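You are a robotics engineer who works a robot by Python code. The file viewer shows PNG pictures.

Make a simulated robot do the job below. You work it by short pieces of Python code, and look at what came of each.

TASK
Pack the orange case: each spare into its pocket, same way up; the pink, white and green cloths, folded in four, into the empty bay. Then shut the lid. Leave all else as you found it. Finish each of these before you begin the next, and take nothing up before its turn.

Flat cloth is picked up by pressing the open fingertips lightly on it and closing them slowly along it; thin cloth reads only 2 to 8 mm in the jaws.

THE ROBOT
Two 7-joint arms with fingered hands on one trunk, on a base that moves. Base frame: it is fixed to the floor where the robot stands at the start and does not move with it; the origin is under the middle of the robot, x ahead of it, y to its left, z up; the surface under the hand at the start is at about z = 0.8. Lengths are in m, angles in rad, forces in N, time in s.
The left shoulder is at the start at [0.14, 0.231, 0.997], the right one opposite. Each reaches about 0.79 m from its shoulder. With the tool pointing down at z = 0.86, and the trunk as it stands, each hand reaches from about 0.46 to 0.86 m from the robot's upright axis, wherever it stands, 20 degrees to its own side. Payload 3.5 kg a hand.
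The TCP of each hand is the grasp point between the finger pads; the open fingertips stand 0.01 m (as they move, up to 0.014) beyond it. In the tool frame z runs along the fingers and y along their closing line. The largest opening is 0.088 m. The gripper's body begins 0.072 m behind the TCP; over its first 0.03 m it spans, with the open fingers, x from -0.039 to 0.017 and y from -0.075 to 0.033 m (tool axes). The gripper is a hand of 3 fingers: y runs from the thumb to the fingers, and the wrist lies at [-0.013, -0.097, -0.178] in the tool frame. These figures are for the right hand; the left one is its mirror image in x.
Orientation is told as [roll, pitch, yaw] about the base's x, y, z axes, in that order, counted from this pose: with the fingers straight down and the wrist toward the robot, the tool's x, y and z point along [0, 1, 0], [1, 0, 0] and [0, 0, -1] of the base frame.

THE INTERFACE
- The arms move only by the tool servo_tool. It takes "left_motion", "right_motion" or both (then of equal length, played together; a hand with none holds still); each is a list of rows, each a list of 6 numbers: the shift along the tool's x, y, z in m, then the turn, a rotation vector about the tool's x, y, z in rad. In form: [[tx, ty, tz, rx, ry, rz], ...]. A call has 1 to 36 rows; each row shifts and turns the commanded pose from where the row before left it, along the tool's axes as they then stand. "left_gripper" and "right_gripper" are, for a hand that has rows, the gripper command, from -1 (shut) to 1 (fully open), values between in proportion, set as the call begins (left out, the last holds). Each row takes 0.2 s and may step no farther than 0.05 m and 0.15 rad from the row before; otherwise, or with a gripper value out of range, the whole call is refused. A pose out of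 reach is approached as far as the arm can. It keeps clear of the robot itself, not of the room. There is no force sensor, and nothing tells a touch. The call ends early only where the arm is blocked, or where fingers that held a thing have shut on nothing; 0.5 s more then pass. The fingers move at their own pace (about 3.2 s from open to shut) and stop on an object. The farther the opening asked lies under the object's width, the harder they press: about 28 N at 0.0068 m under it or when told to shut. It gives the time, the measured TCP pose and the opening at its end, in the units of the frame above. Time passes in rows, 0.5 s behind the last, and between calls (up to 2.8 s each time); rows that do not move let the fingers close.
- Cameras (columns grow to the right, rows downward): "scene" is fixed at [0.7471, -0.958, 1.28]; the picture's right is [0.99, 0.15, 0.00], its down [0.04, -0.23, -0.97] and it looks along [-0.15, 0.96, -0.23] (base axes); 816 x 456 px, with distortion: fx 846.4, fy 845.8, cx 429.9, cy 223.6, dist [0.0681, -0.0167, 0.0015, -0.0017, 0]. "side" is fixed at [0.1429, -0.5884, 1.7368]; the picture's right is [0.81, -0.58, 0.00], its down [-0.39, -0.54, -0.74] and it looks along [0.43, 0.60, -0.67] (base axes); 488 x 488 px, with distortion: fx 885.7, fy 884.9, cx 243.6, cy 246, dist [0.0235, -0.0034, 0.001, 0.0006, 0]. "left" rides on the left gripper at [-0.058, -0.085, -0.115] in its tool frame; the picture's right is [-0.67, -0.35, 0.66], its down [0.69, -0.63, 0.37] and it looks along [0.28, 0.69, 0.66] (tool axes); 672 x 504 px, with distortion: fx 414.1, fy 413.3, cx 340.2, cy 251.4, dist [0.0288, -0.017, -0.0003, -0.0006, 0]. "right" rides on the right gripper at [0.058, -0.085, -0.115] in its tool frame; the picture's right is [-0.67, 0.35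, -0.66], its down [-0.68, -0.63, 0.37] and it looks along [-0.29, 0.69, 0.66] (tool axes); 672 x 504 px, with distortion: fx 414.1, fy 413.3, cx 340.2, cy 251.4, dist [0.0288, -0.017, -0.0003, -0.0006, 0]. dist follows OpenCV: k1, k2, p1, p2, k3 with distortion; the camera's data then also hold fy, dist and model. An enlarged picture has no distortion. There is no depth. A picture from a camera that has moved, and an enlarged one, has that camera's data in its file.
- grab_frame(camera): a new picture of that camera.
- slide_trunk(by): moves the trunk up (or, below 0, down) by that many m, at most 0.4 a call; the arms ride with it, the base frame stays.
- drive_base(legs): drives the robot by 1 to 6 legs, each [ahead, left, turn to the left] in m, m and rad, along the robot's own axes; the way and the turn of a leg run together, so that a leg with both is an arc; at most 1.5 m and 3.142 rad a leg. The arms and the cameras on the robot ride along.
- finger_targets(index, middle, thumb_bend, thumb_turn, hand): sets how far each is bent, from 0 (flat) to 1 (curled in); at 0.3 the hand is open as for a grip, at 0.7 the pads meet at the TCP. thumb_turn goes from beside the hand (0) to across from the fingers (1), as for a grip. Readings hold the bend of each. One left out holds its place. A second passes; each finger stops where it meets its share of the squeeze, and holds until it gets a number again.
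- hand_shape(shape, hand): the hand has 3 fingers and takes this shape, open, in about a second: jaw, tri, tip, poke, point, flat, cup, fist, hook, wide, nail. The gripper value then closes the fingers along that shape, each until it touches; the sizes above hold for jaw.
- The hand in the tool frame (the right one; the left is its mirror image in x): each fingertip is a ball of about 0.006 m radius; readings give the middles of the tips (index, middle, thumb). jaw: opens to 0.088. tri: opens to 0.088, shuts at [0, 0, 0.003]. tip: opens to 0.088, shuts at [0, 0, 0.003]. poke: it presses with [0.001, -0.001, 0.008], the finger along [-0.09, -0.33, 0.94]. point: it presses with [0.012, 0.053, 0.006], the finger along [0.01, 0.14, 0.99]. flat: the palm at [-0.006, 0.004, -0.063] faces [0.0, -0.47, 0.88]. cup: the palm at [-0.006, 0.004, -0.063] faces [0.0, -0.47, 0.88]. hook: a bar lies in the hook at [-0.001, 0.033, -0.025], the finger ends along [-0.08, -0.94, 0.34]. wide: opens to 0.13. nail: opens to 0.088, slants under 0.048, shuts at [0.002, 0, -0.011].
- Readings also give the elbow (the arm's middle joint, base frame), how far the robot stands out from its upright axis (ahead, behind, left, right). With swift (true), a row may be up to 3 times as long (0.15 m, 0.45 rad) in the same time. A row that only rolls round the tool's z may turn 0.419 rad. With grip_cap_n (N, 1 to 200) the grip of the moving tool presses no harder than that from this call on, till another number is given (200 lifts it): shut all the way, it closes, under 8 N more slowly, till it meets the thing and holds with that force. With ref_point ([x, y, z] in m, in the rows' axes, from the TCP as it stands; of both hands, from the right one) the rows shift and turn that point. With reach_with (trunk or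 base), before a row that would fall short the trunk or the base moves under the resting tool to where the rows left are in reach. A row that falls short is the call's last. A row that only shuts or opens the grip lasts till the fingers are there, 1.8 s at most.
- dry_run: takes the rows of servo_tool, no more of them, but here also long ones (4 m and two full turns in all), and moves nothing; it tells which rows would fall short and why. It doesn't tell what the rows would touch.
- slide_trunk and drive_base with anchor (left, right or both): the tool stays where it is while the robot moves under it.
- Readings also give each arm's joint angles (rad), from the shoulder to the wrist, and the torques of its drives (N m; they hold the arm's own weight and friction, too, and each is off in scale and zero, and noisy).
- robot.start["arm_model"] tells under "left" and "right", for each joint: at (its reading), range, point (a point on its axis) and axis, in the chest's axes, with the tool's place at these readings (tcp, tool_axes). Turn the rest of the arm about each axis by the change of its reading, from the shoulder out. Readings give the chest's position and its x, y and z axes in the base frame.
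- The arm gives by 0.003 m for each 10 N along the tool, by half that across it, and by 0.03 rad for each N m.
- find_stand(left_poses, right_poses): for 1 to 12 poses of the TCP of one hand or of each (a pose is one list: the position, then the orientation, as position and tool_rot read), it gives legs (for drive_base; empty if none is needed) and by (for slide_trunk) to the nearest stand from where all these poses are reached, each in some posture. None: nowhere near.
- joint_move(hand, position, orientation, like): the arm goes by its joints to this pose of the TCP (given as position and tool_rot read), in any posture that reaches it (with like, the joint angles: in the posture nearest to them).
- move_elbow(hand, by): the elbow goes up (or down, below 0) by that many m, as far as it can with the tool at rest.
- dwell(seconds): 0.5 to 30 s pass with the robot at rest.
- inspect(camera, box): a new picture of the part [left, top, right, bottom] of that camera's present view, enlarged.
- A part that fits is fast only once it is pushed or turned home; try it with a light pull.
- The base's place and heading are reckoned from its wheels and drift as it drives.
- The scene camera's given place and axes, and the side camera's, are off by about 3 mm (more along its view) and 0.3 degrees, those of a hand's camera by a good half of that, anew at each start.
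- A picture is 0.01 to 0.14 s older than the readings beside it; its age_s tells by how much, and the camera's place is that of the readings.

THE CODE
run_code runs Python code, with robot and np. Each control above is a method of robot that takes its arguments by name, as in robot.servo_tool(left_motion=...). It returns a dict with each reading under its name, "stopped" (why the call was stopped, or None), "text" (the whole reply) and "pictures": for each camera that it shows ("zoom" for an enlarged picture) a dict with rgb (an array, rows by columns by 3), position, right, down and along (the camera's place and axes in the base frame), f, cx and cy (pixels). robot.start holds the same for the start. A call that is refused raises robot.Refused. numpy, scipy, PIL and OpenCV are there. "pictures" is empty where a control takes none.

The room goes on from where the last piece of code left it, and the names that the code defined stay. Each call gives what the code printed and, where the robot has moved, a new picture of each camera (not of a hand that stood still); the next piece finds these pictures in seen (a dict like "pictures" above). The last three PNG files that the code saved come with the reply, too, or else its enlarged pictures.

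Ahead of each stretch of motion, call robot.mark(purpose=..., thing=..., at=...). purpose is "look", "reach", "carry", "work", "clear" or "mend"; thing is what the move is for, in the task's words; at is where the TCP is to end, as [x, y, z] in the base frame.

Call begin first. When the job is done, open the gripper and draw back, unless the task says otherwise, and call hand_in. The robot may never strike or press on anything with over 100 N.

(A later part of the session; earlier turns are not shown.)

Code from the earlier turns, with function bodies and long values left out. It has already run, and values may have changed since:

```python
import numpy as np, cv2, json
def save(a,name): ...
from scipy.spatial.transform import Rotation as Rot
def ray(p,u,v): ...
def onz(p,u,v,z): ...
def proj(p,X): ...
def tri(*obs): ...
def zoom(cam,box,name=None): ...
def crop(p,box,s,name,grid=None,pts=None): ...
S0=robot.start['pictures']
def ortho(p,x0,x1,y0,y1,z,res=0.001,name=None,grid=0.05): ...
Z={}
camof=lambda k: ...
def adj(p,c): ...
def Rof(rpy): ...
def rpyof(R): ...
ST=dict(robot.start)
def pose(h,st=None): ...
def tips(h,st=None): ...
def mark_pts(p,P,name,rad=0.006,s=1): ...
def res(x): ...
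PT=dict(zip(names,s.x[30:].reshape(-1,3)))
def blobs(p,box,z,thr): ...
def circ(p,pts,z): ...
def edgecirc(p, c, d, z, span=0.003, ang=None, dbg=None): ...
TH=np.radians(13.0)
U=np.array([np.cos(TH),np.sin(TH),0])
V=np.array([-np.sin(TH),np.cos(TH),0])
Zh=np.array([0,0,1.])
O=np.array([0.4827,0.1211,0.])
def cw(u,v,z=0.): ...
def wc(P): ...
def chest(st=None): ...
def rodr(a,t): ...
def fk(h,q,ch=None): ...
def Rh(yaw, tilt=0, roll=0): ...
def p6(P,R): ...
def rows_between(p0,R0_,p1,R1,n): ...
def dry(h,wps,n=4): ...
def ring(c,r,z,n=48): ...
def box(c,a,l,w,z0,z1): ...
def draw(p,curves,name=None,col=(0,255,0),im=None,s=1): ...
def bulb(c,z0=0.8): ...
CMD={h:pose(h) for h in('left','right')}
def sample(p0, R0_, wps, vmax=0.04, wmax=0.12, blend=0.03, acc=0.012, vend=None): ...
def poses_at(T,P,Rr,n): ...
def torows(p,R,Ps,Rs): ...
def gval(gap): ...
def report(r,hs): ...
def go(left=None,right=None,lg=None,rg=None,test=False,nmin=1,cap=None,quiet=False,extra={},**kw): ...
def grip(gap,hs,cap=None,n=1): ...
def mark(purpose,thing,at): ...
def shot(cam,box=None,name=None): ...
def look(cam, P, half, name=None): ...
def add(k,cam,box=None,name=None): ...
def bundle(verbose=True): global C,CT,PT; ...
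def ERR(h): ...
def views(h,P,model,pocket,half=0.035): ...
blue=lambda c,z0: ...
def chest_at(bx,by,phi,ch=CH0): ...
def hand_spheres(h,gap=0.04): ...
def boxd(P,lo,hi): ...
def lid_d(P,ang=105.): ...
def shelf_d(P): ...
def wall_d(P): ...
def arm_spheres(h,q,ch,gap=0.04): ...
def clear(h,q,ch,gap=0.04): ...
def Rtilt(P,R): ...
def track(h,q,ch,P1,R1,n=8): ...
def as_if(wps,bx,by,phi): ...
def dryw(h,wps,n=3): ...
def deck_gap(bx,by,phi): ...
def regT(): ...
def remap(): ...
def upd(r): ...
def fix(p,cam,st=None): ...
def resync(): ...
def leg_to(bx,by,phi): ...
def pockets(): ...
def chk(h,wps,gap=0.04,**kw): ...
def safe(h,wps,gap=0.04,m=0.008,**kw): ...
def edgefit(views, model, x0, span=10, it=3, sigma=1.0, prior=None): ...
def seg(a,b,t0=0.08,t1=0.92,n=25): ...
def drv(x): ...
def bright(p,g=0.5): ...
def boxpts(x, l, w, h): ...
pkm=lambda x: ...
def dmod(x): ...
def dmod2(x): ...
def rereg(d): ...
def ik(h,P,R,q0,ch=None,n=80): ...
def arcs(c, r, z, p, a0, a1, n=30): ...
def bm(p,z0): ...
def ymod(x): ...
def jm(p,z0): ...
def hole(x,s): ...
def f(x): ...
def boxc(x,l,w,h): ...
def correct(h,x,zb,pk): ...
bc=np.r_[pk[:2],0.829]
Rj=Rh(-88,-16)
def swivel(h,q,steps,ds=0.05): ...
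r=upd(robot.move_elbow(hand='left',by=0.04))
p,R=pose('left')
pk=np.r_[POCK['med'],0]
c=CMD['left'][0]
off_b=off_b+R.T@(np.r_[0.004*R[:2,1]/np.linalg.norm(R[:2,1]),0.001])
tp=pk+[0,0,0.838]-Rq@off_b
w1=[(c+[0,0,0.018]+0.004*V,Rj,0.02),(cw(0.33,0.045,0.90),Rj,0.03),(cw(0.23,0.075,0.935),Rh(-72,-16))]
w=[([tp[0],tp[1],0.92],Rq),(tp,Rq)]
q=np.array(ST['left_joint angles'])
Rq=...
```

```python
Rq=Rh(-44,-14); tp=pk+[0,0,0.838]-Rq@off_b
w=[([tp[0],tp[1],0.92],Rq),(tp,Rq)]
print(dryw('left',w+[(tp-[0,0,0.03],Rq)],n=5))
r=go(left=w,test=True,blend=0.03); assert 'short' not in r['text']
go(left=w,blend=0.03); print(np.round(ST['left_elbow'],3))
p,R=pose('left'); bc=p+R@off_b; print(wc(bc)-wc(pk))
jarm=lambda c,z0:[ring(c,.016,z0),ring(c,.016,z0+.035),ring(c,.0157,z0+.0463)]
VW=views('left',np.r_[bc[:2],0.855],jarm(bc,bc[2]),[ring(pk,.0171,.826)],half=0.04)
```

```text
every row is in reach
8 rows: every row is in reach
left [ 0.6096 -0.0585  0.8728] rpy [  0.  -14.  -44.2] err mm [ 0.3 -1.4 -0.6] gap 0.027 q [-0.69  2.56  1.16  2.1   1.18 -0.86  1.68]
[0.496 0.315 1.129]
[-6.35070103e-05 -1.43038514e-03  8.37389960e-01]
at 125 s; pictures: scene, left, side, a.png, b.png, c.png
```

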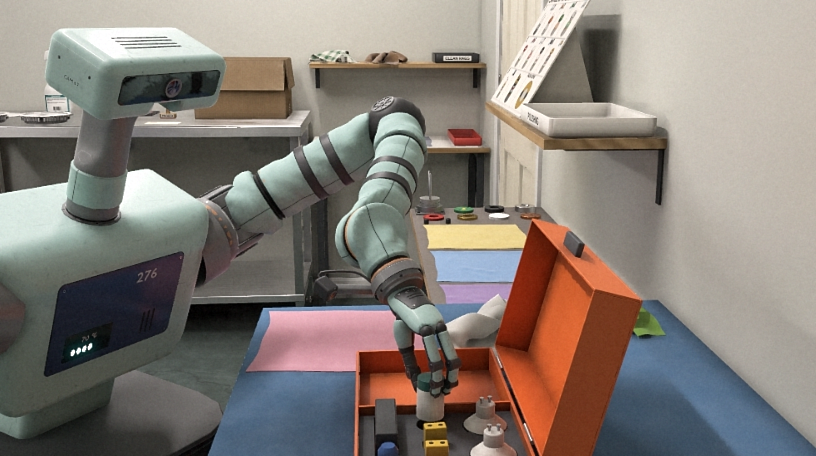

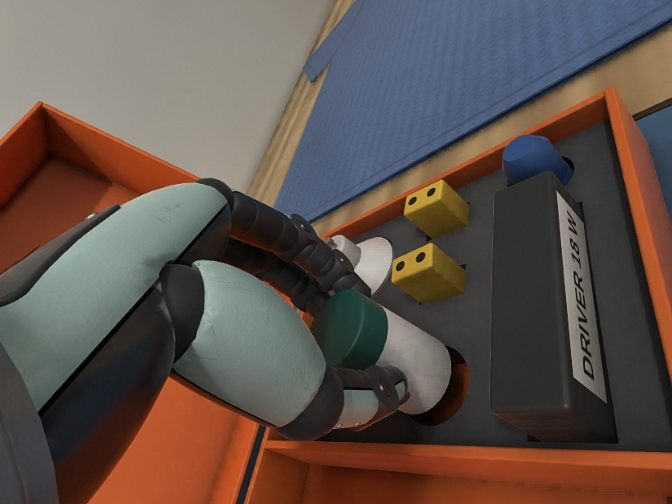

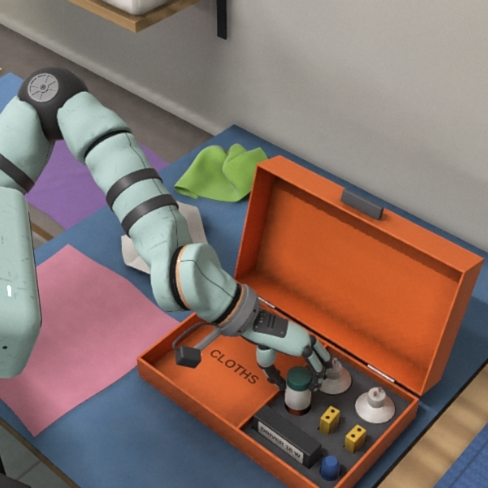

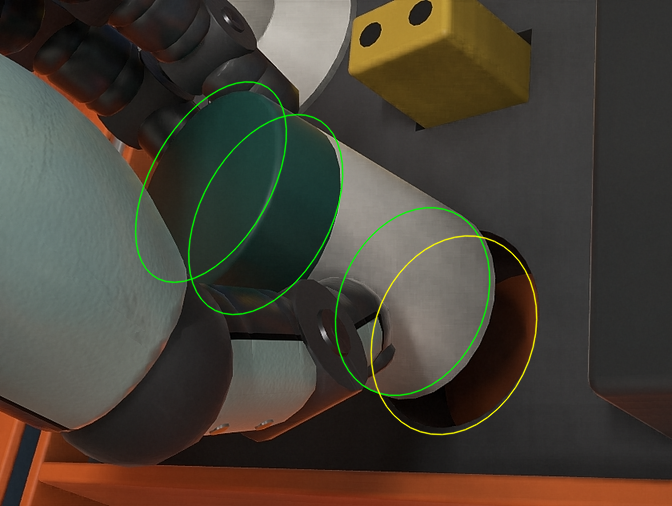

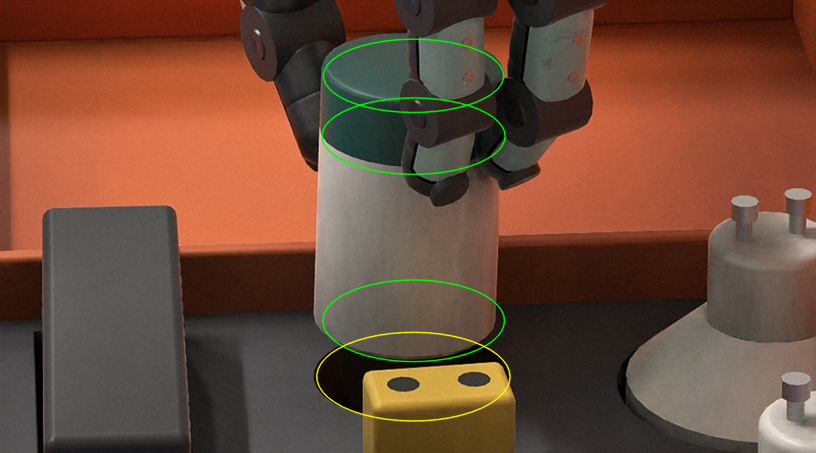

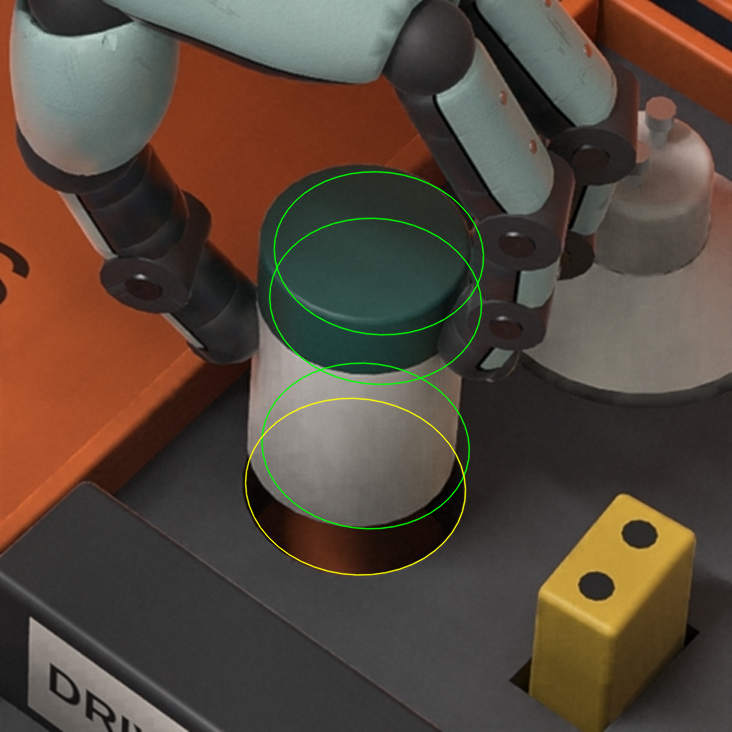

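```python
HP,SP,DP=VW
def cylm(x):
    Rm=Rot.from_rotvec([x[3],x[4],0]).as_matrix(); out=[]
    for p in(SP,DP):
        b=np.arctan2(*(p['position'][:2]-x[:2])[::-1])
        def pt(a,z,r=.016): a=b+np.radians(np.atleast_1d(a)); return x[:3]+np.c_[r*np.cos(a),r*np.sin(a),np.full(len(a),z)]@Rm.T
        out+=[pt(np.linspace(-75,75,25),0),pt(np.linspace(-80,-5,15),.035),pt(np.linspace(185,260,15),.0463,.0157),seg(pt(-89,0.002)[0],pt(-89,0.025)[0]),seg(pt(89,0.002)[0],pt(89,0.022)[0])]
    return out
x0=np.r_[bc-0.0015*U+0.0012*V,0,0]
x,e_=edgefit([(SP,[0,1,2,3,4]),(DP,[5,6,7,8,9])],cylm,x0,span=8,it=4); JF=np.r_[x,0]
print('rel pocket uvz',(wc(x[:3])-wc(pk)).round(4),'rot deg (u,v)',np.degrees([JF[3:6]@U,JF[3:6]@V]).round(2),e_)
m=cylm(x); draw(SP,m[:5],'a.png'); draw(DP,m[5:],'b.png',s=1.5)
P,Rq=correct('left',JF,0.829,pk+0.0002*V-0.0002*U)
print(P-CMD['left'][0],np.degrees(rpyof(Rq)),dryw('left',[(P,Rq),(P-[0,0,0.018],Rq)]))
```

```text
rel pocket uvz [-1.600e-03  2.000e-04  8.373e-01] rot deg (u,v) [-1.29  1.99] 0.47
[ 0.00031399 -0.00074741 -0.00841087] [  2.44340455 -13.98800421 -44.5909492 ] every row is in reach
at 125 s; pictures: scene, side, a.png, b.png
```

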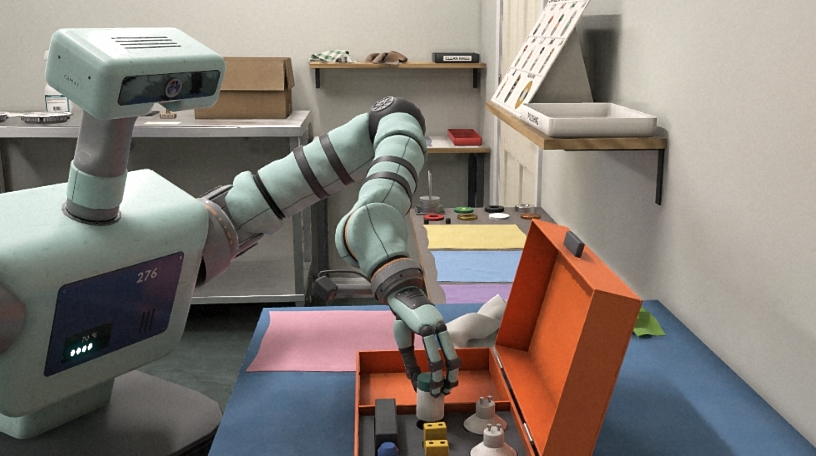

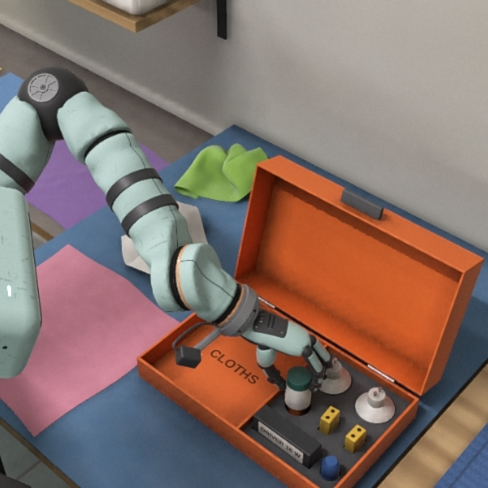

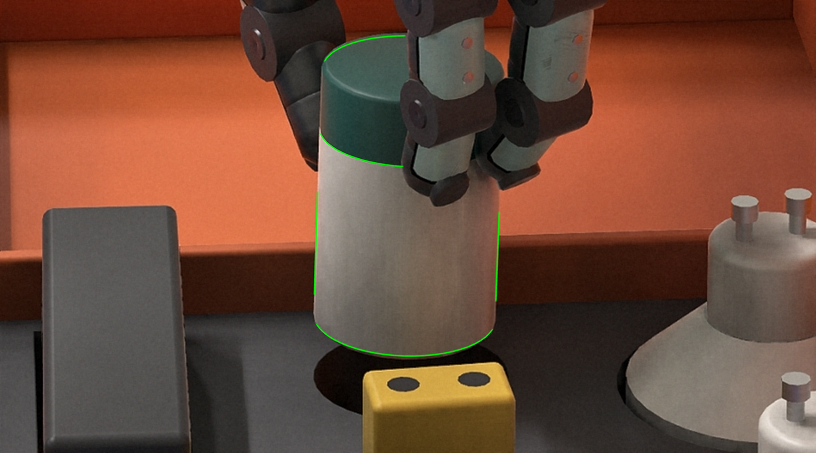

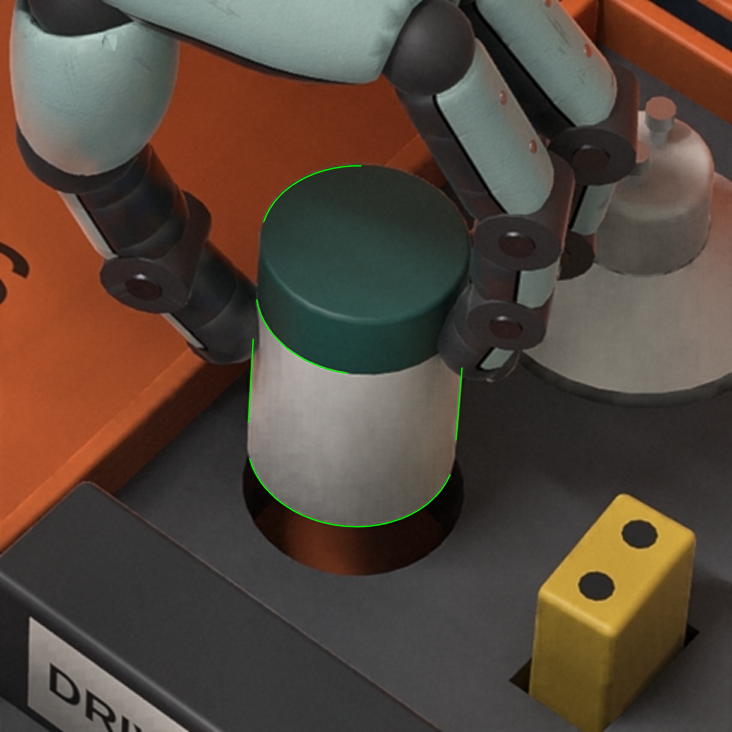

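```python
go(left=[(P,Rq)],vmax=0.008,wmax=0.04,acc=0.005)
SP=look('scene',np.r_[pk[:2],0.85],0.04); DP=look('side',np.r_[pk[:2],0.85],0.055)
x,e_=edgefit([(SP,[1,2,3,4]),(DP,[5,6,7,8,9])],cylm,np.r_[pk[:2],0.829,0,0],span=6,it=4); JF=np.r_[x,0]
rel=(wc(x[:3])-wc(pk)); print('rel pocket uvz',rel.round(4),'rot deg (u,v)',np.degrees([JF[3:6]@U,JF[3:6]@V]).round(2),e_)
m=cylm(x); draw(DP,m[5:],'b.png',s=1.5)
if np.hypot(rel[0]+0.0002,rel[1]-0.0002)<0.0008:
    c=CMD['left'][0].copy()
    go(left=[(c-[0,0,0.017],Rq)],vmax=0.006,acc=0.004)
    p=look('side',np.r_[pk[:2],0.84],0.055); draw(p,jarm(pk,0.812)[1:],'a.png',s=1.5)
```

```text
left [ 0.6093 -0.059   0.8635] rpy [  2.5 -13.8 -44.8] err mm [-0.3 -1.2 -1.5] gap 0.0257 q [-0.83  2.56  1.3   2.1   1.18 -0.98  1.66]
rel pocket uvz [-5.000e-04  1.000e-03  8.286e-01] rot deg (u,v) [ 0.44 -1.45] 0.49
at 126 s; pictures: scene, left, side, b.png
```

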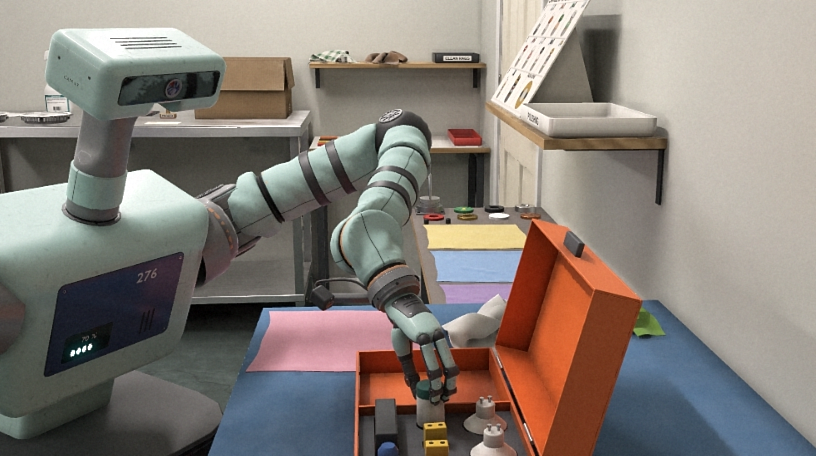

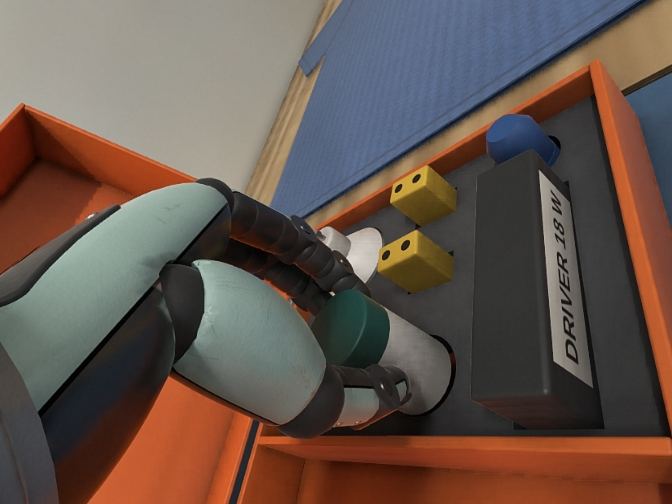

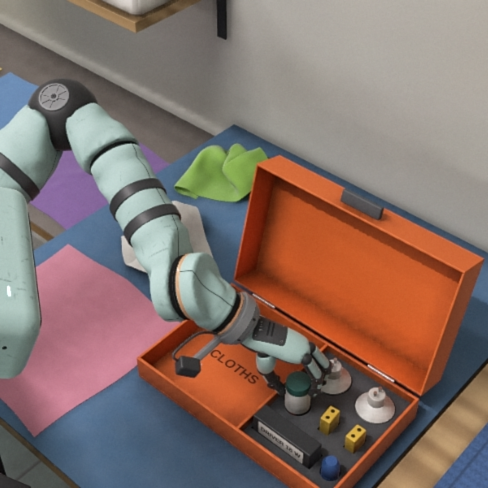

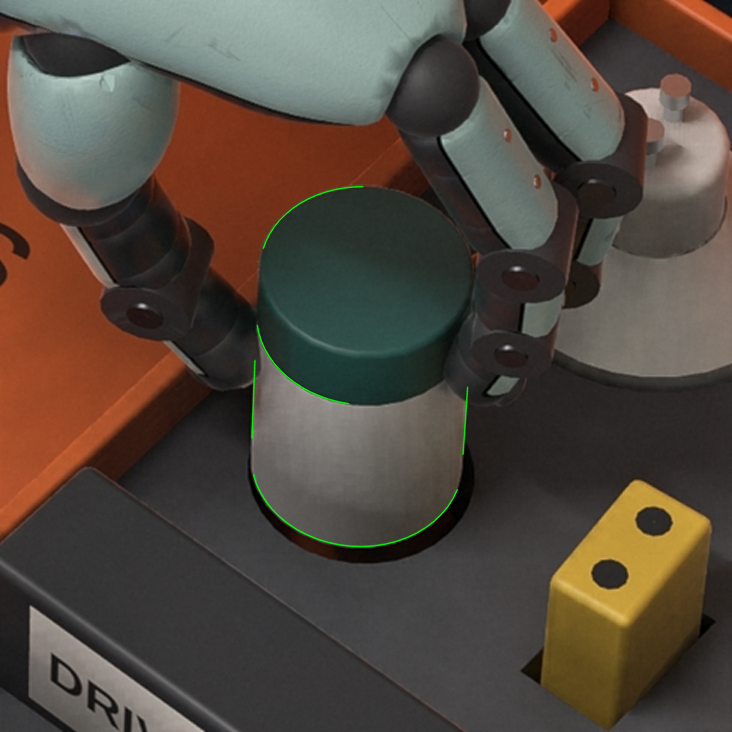

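```python
c=CMD['left'][0].copy()+0.0003*U-0.0007*V
go(left=[(c-[0,0,0.001],Rq),(c-[0,0,0.0165],Rq)],vmax=0.005,acc=0.003,blend=0.0004)
p=look('side',np.r_[pk[:2],0.84],0.055); draw(p,jarm(pk,0.8121)[1:],'a.png',s=1.5)
```

```text
left [ 0.6103 -0.0595  0.8479] rpy [  2.4 -13.8 -44.8] err mm [ 0.2 -1.  -0.6] gap 0.0257 q [-0.99  2.56  1.42  2.09  1.12 -1.04  1.66]
at 127 s; pictures: scene, left, side, a.png
```

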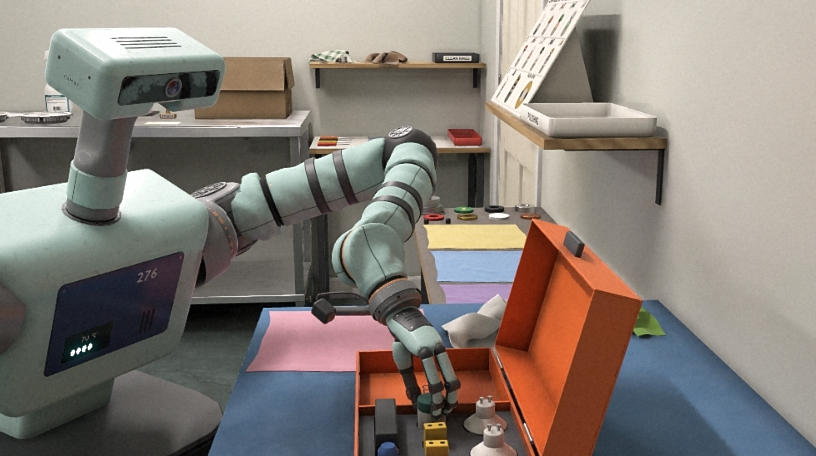

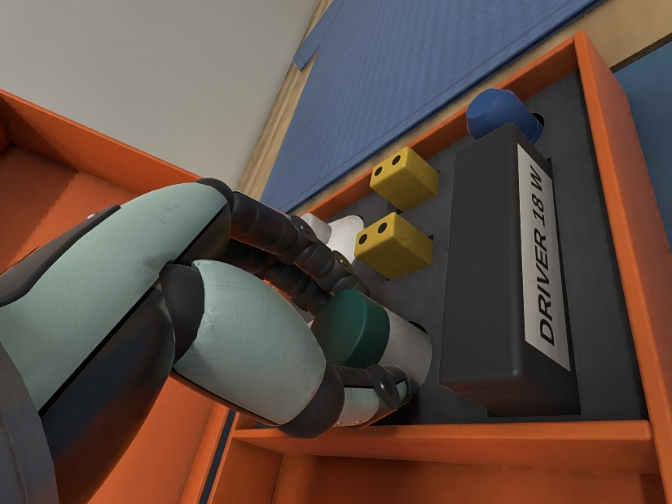

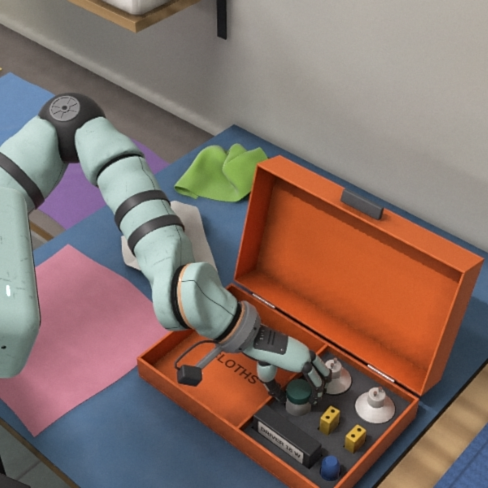

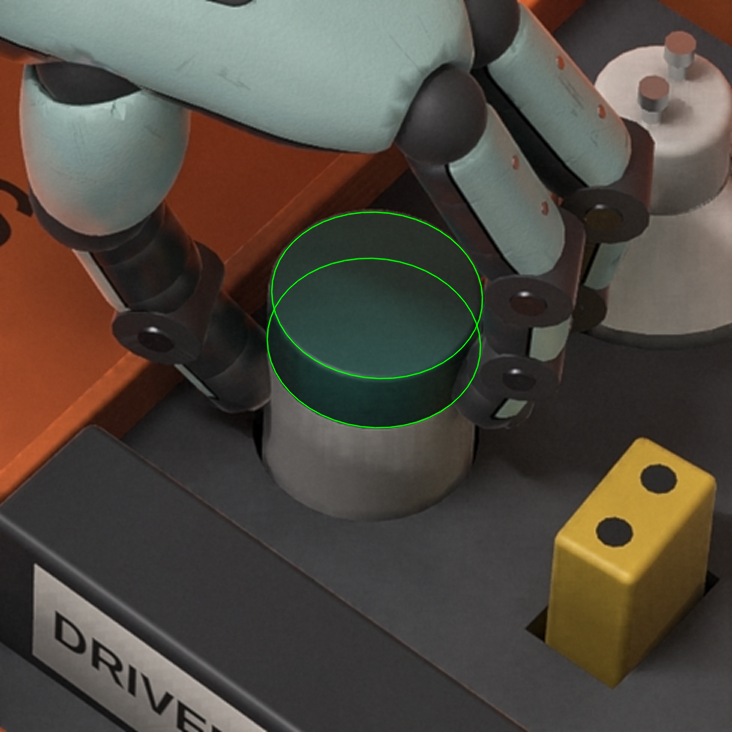

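```python
c=CMD['left'][0].copy()
mark('clear','spare jar',[c[0],c[1],0.93])
grip(0.036,'left')
w=[([c[0],c[1],0.925],Rh(-48,-10))]
w=[(c+[0,0,0.03],Rq)]+w
r=go(left=w,test=True); assert 'short' not in r['text']
go(left=w)
p=look('side',cw(0.1,-0.24,0.835),0.12); draw(p,jarm(pk,0.8055)[2:],'a.png',s=2)
p=look('scene',cw(0.1,-0.2,0.85),0.07); draw(p,jarm(pk,0.8055)[2:],'b.png')
```

```text
left [ 0.6099 -0.0597  0.8472] rpy [  2.4 -13.8 -44.8] err mm [-0.2 -1.2 -1.3] gap 0.0353 q [-0.99  2.56  1.42  2.1   1.12 -1.04  1.66]
  tips [[-0.0047, 0.0237, 0.0031], [0.0093, 0.0235, 0.003], [0.0003, -0.0255, 0.0027]]
5 rows: every row is in reach
left [ 0.6102 -0.059   0.9234] rpy [ -0.  -10.2 -48.3] err mm [ 0.1 -0.5 -1.6] gap 0.0353 q [-0.77  2.5   1.41  1.99  1.58 -0.97  1.28]
at 130 s; pictures: scene, left, side, a.png, b.png
```

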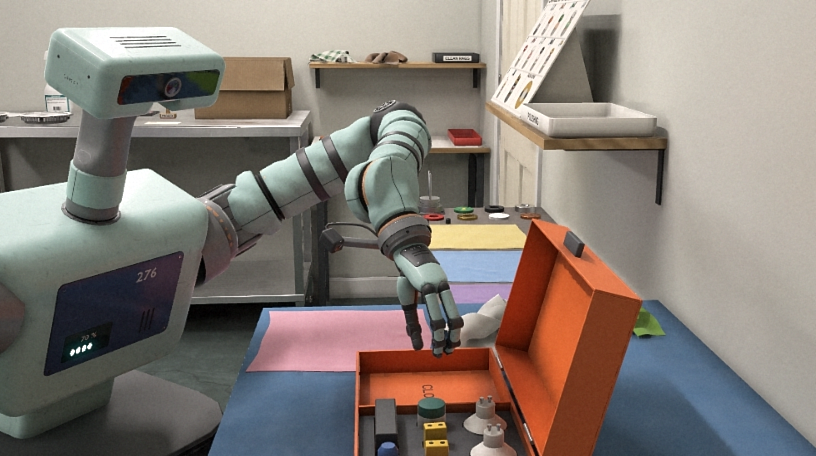

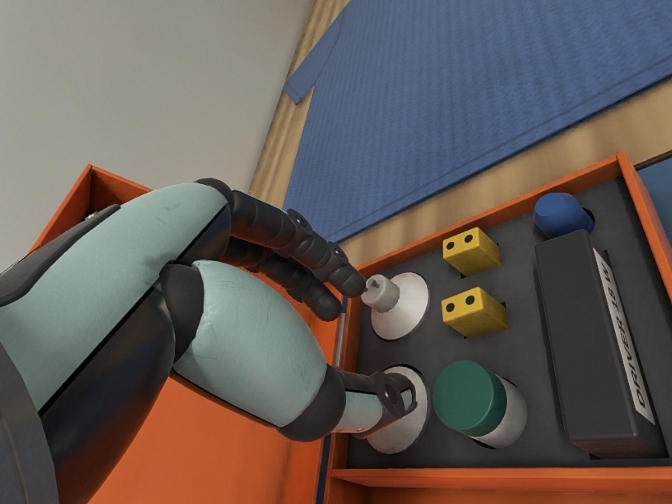

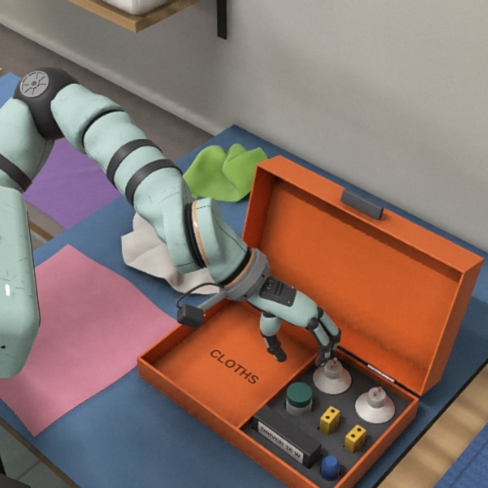

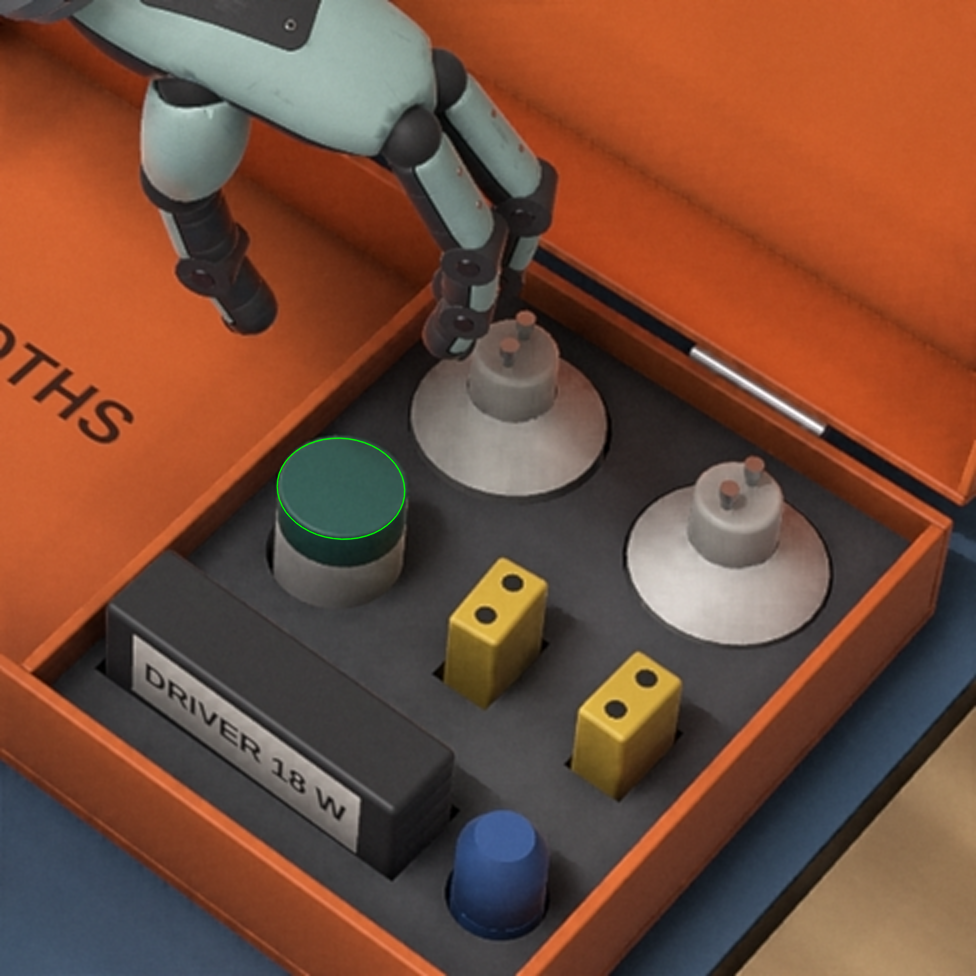

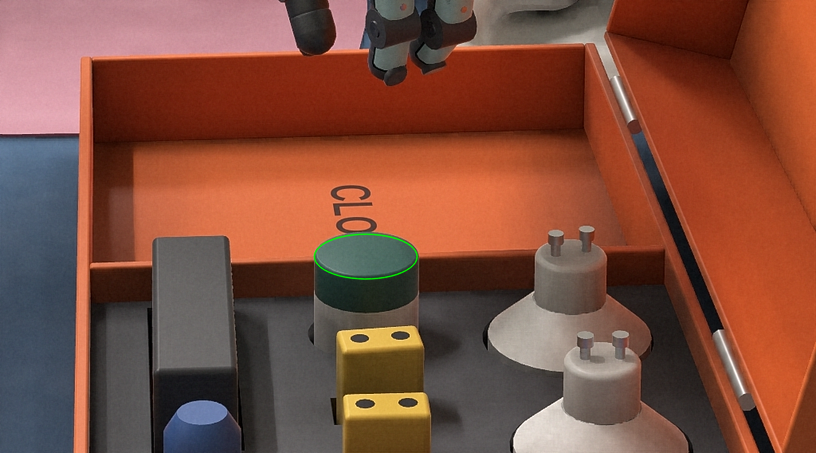

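```python
def omap(p,u0,u1,v0,v1,z,res=0.0006,name=None,grid=0.05,interp=cv2.INTER_CUBIC):
    us=np.arange(u1,u0,-res); vs=np.arange(v1,v0,-res); A,B=np.meshgrid(us,vs,indexing='ij')
    P=O+A.ravel()[:,None]*U+B.ravel()[:,None]*V+z*Zh
    uv=proj(p,P).reshape(A.shape+(2,)).astype(np.float32); d=(P-p['position']); front=((d@p['along'])/np.linalg.norm(d,axis=1)).reshape(A.shape)>0.62
    im=cv2.remap(np.ascontiguousarray(p['rgb']),uv[...,0],uv[...,1],interp); im[~front]=0
    if grid:
        ov=im.copy()
        for x in np.arange(np.ceil(u0/grid)*grid,u1,grid): r=int(round((u1-x)/res)); cv2.line(ov,(0,r),(im.shape[1],r),(255,255,0),1)
        for y in np.arange(np.ceil(v0/grid)*grid,v1,grid): c=int(round((v1-y)/res)); cv2.line(ov,(c,0),(c,im.shape[0]),(255,255,0),1)
        im=cv2.addWeighted(ov,.3,im,.7,0)
        for x in np.arange(np.ceil(u0/grid)*grid,u1,grid): cv2.putText(im,'%.2f'%x,(0,int(round((u1-x)/res))-2),0,0.4,(255,255,0),1)
        for y in np.arange(np.ceil(v0/grid)*grid,v1,grid): cv2.putText(im,'%.2f'%y,(int(round((v1-y)/res))+2,12),0,0.4,(255,255,0),1)
    if name: save(im,name)
    return im
sc=fix(S0['scene'],'scene'); L0=fix(S0['left'],'left',robot.start)
for n,P in[('nr',PT['pinknr']),('fl',PT['pinkfl']),('fr',onz(fix(Z['l_mid'],'left',robot.start),608,392,0.802)),('nl',onz(sc,269,310.5,0.802))]: print(n,wc(P).round(3))
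print('base',wc(np.r_[ST['robot x, y, heading'][:2],0]).round(3))
def Rc_(yaw=0,tilt=0,roll=0): return Rh(13+yaw,tilt,roll)
for bu,bv in[(-0.60,0.13),(-0.63,0.13)]:
    b=cw(bu,bv); print(bu,bv)
    for h,v in(('left',0.262),('right',0.043)):
        w=as_if([(cw(0.09,v,0.88),Rc_()),(cw(0.09,v,0.81),Rc_()),(cw(0,v,0.93),Rc_(0,-10)),(cw(-0.135,v,0.825),Rc_(0,-15))],b[0],b[1],TH)
        print('  ',h,dryw(h,w,n=6)[:260])
```

```text
nr [-0.159  0.027  0.802]
fl [0.109 0.28  0.801]
fr [0.105 0.019 0.802]
nl [-0.154  0.29   0.802]
base [-0.439  0.047  0.   ]
-0.6 0.13
   left left hand would fall short: row 2, 3, 4, 5, 6, 8, 9, 10, 11, 12, 21, 22, 23, 24 (row 2: joint 2 at its end (1 is at the shoulder); short by 0.016 m and 0.052 rad; another posture of the arm reaches the last pose; with reach_with the robot looks for a place fro
   right right hand would fall short: row 24 (row 24: joint 4, 5 at its end (1 is at the shoulder); short by 0.024 m and 0.017 rad; the last pose is in reach with the trunk moved by 0.05 m; with reach_with the robot looks for a place from which the rows are in reach)
-0.63 0.13
   left left hand would fall short: row 2, 3, 4, 5, 6, 7, 9, 10, 11, 12, 21, 22, 23, 24 (row 2: joint 2 at its end (1 is at the shoulder); short by 0.025 m and 0.07 rad; another posture of the arm reaches the last pose; with reach_with the robot looks for a place from
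   right every row is in reach
at 130 s; pictures: scene, side
```

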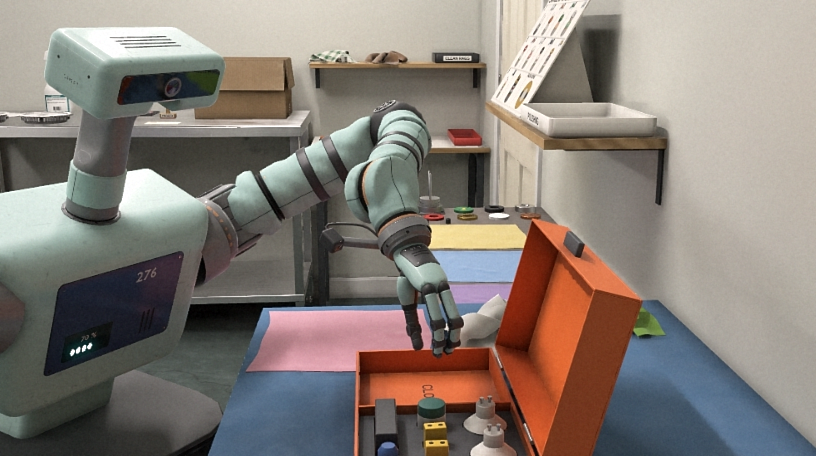

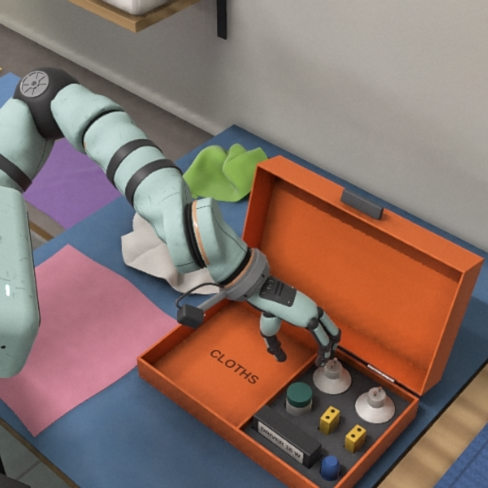

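```python
b=cw(-0.63,0.13); lg=leg_to(b[0],b[1],TH); print(lg)
mark('reach','pink cloth',cw(0.09,0.262,0.81))
r=upd(robot.drive_base(legs=[lg])); print(r['stopped'],ST['robot x, y, heading'],wc(np.r_[ST['robot x, y, heading'][:2],0]))
resync()
for h in CMD: print(h,wc(CMD[h][0]).round(3),np.degrees(ST[h+'_tool_rot']).round(1))
PL=cw(0.06,0.262,0.93); RL=Rc_(-8)
qn,e=track('left',np.array([2.0,1.2,-1.0,1.7,2.3,-1.9,1.7]),chest(),PL,RL); print(qn.round(2),e)
q0=np.array(ST['left_joint angles'])
for t in np.linspace(0,1,9):
    p,R,pts,_=fk('left',q0+(qn-q0)*t); print(wc(p).round(3),wc(pts[3]).round(3),clear('left',q0+(qn-q0)*t,chest()))
p=look('scene',pose('left')[0],0.06); mark_pts(p,tips('left'),'a.png')
p=look('side',pose('left')[0],0.07); mark_pts(p,tips('left'),'b.png')
```

```text
[-0.21079295986480087, 0.020422892296516254, 0.6248928027592628]
None [np.float64(-0.15629216736162466), np.float64(0.10550974392977659), np.float64(0.214)] [-0.62612188  0.12855128  0.        ]
left [-0.06   0.219  0.924] [ -0.  -10.3 -13.4]
right [-0.195 -0.277  0.953] [ 0.3 -0.2 12.6]
[ 1.88  1.02 -1.08  1.53  1.72 -1.64  1.31] 1.0468069060124619e-10
[-0.059  0.217  0.925] [-0.31   0.536  1.122] (np.float64(0.305), 1, np.float64(0.365))
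[-0.016  0.348  0.988] [-0.367  0.574  1.143] (np.float64(0.391), 1, np.float64(0.302))
[-0.013  0.47   1.029] [-0.415  0.61   1.129] (np.float64(0.508), 1, np.float64(0.296))
[-0.022  0.557  1.024] [-0.438  0.64   1.087] (np.float64(0.578), 18, np.float64(0.306))
[-0.016  0.586  0.982] [-0.427  0.654  1.035] (np.float64(0.595), 18, np.float64(0.305))
[0.011 0.552 0.934] [-0.385  0.648  0.992] (np.float64(0.56), 18, np.float64(0.287))
[0.042 0.467 0.906] [-0.324  0.619  0.975] (np.float64(0.478), 0, np.float64(0.261))
[0.061 0.36  0.906] [-0.261  0.568  0.991] (np.float64(0.366), 0, np.float64(0.238))
[0.06  0.262 0.93 ] [-0.218  0.501  1.039] (np.float64(0.269), 2, np.float64(0.233))
at 133 s; pictures: scene, right, left, side, a.png, b.png
```

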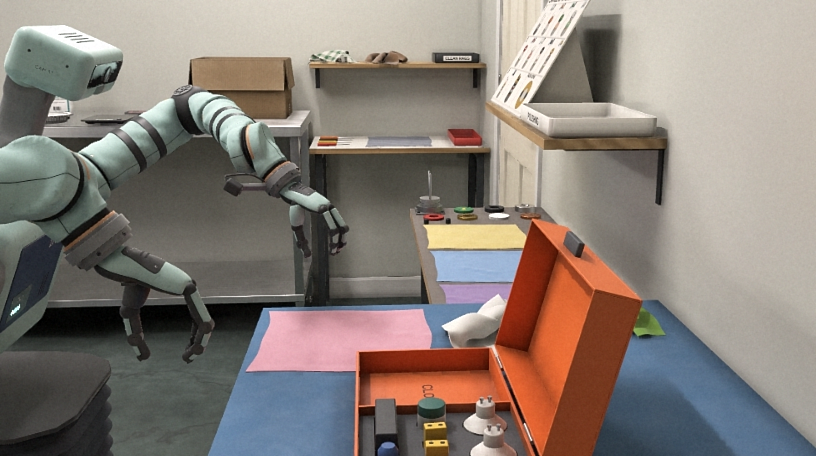

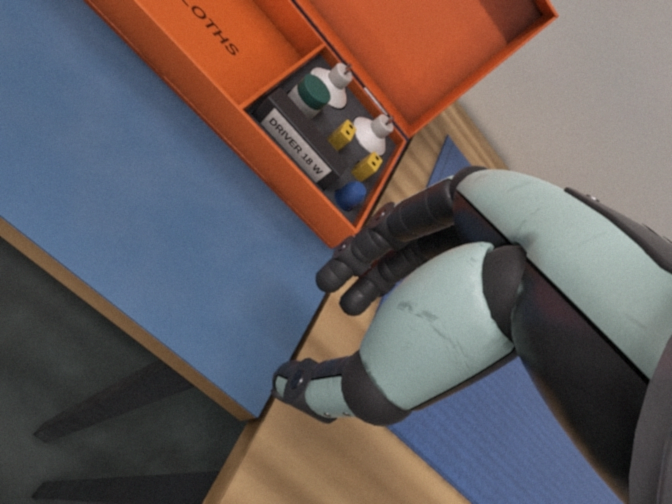

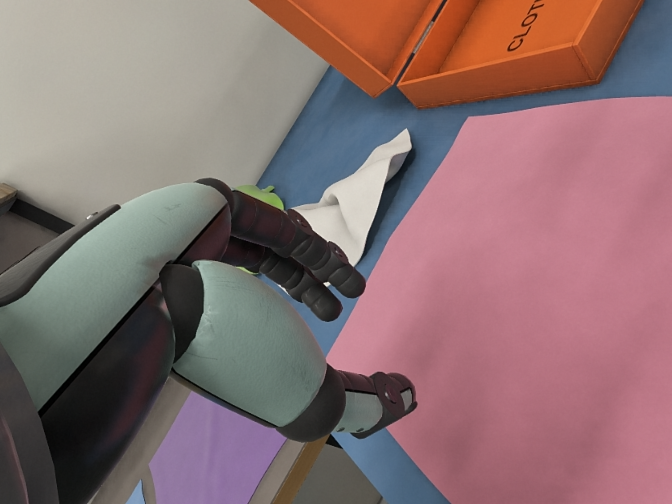

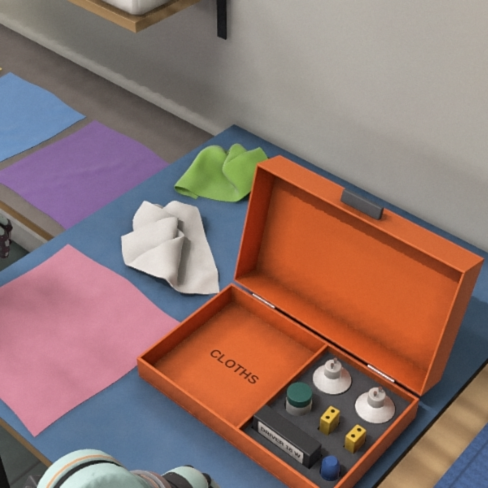

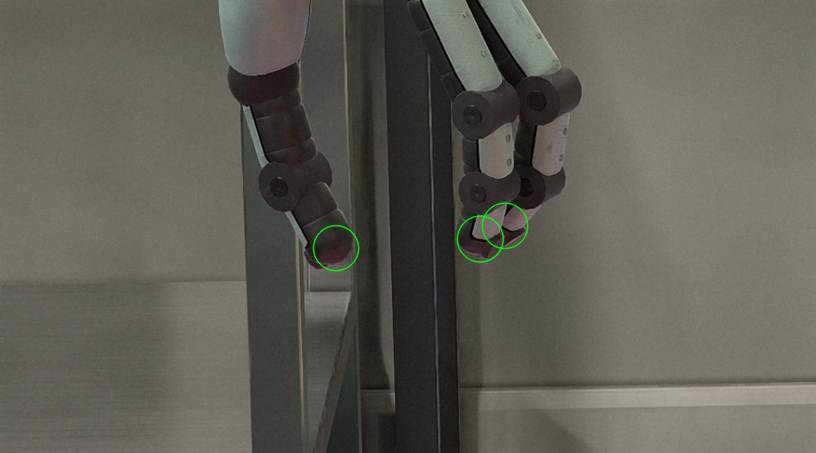

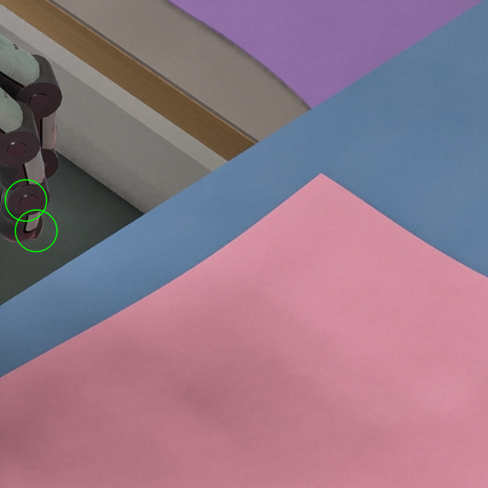

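```python
rereg(0.003*V-0.001*U)
W0=look('side',cw(0.23,0.16,0.82),0.15); save(cv2.resize(W0['rgb'],None,fx=2,fy=2,interpolation=cv2.INTER_CUBIC),'a.png')
G0=look('side',cw(0.42,0.23,0.82),0.13); save(cv2.resize(G0['rgb'],None,fx=2,fy=2,interpolation=cv2.INTER_CUBIC),'b.png')
def toraw(P,R):
    t,Rz=regT(); return [float(x) for x in Rz.T@(np.array(P)-t)],[float(x) for x in rpyof(Rz.T@R)]
def jmove(h,P,R,like):
    p,o=toraw(P,R); r=upd(robot.joint_move(hand=h,position=p,orientation=o,like=[float(x) for x in like])); CMD[h]=(np.array(P,float),R); report(r,[h]); return r
PL=cw(0.07,0.27,0.92); RL=Rc_(-5)
try: r=jmove('left',PL,RL,qn)
except robot.Refused as ex: print('refused',ex)
```

```text
left [0.4901 0.3995 0.9198] rpy [-0.1  0.2  7.8] err mm [-0.1 -0.4 -0.2] gap 0.0353 q [ 1.87  1.   -1.07  1.5   1.68 -1.64  1.34]
at 137 s; pictures: scene, left, side, a.png, b.png
```

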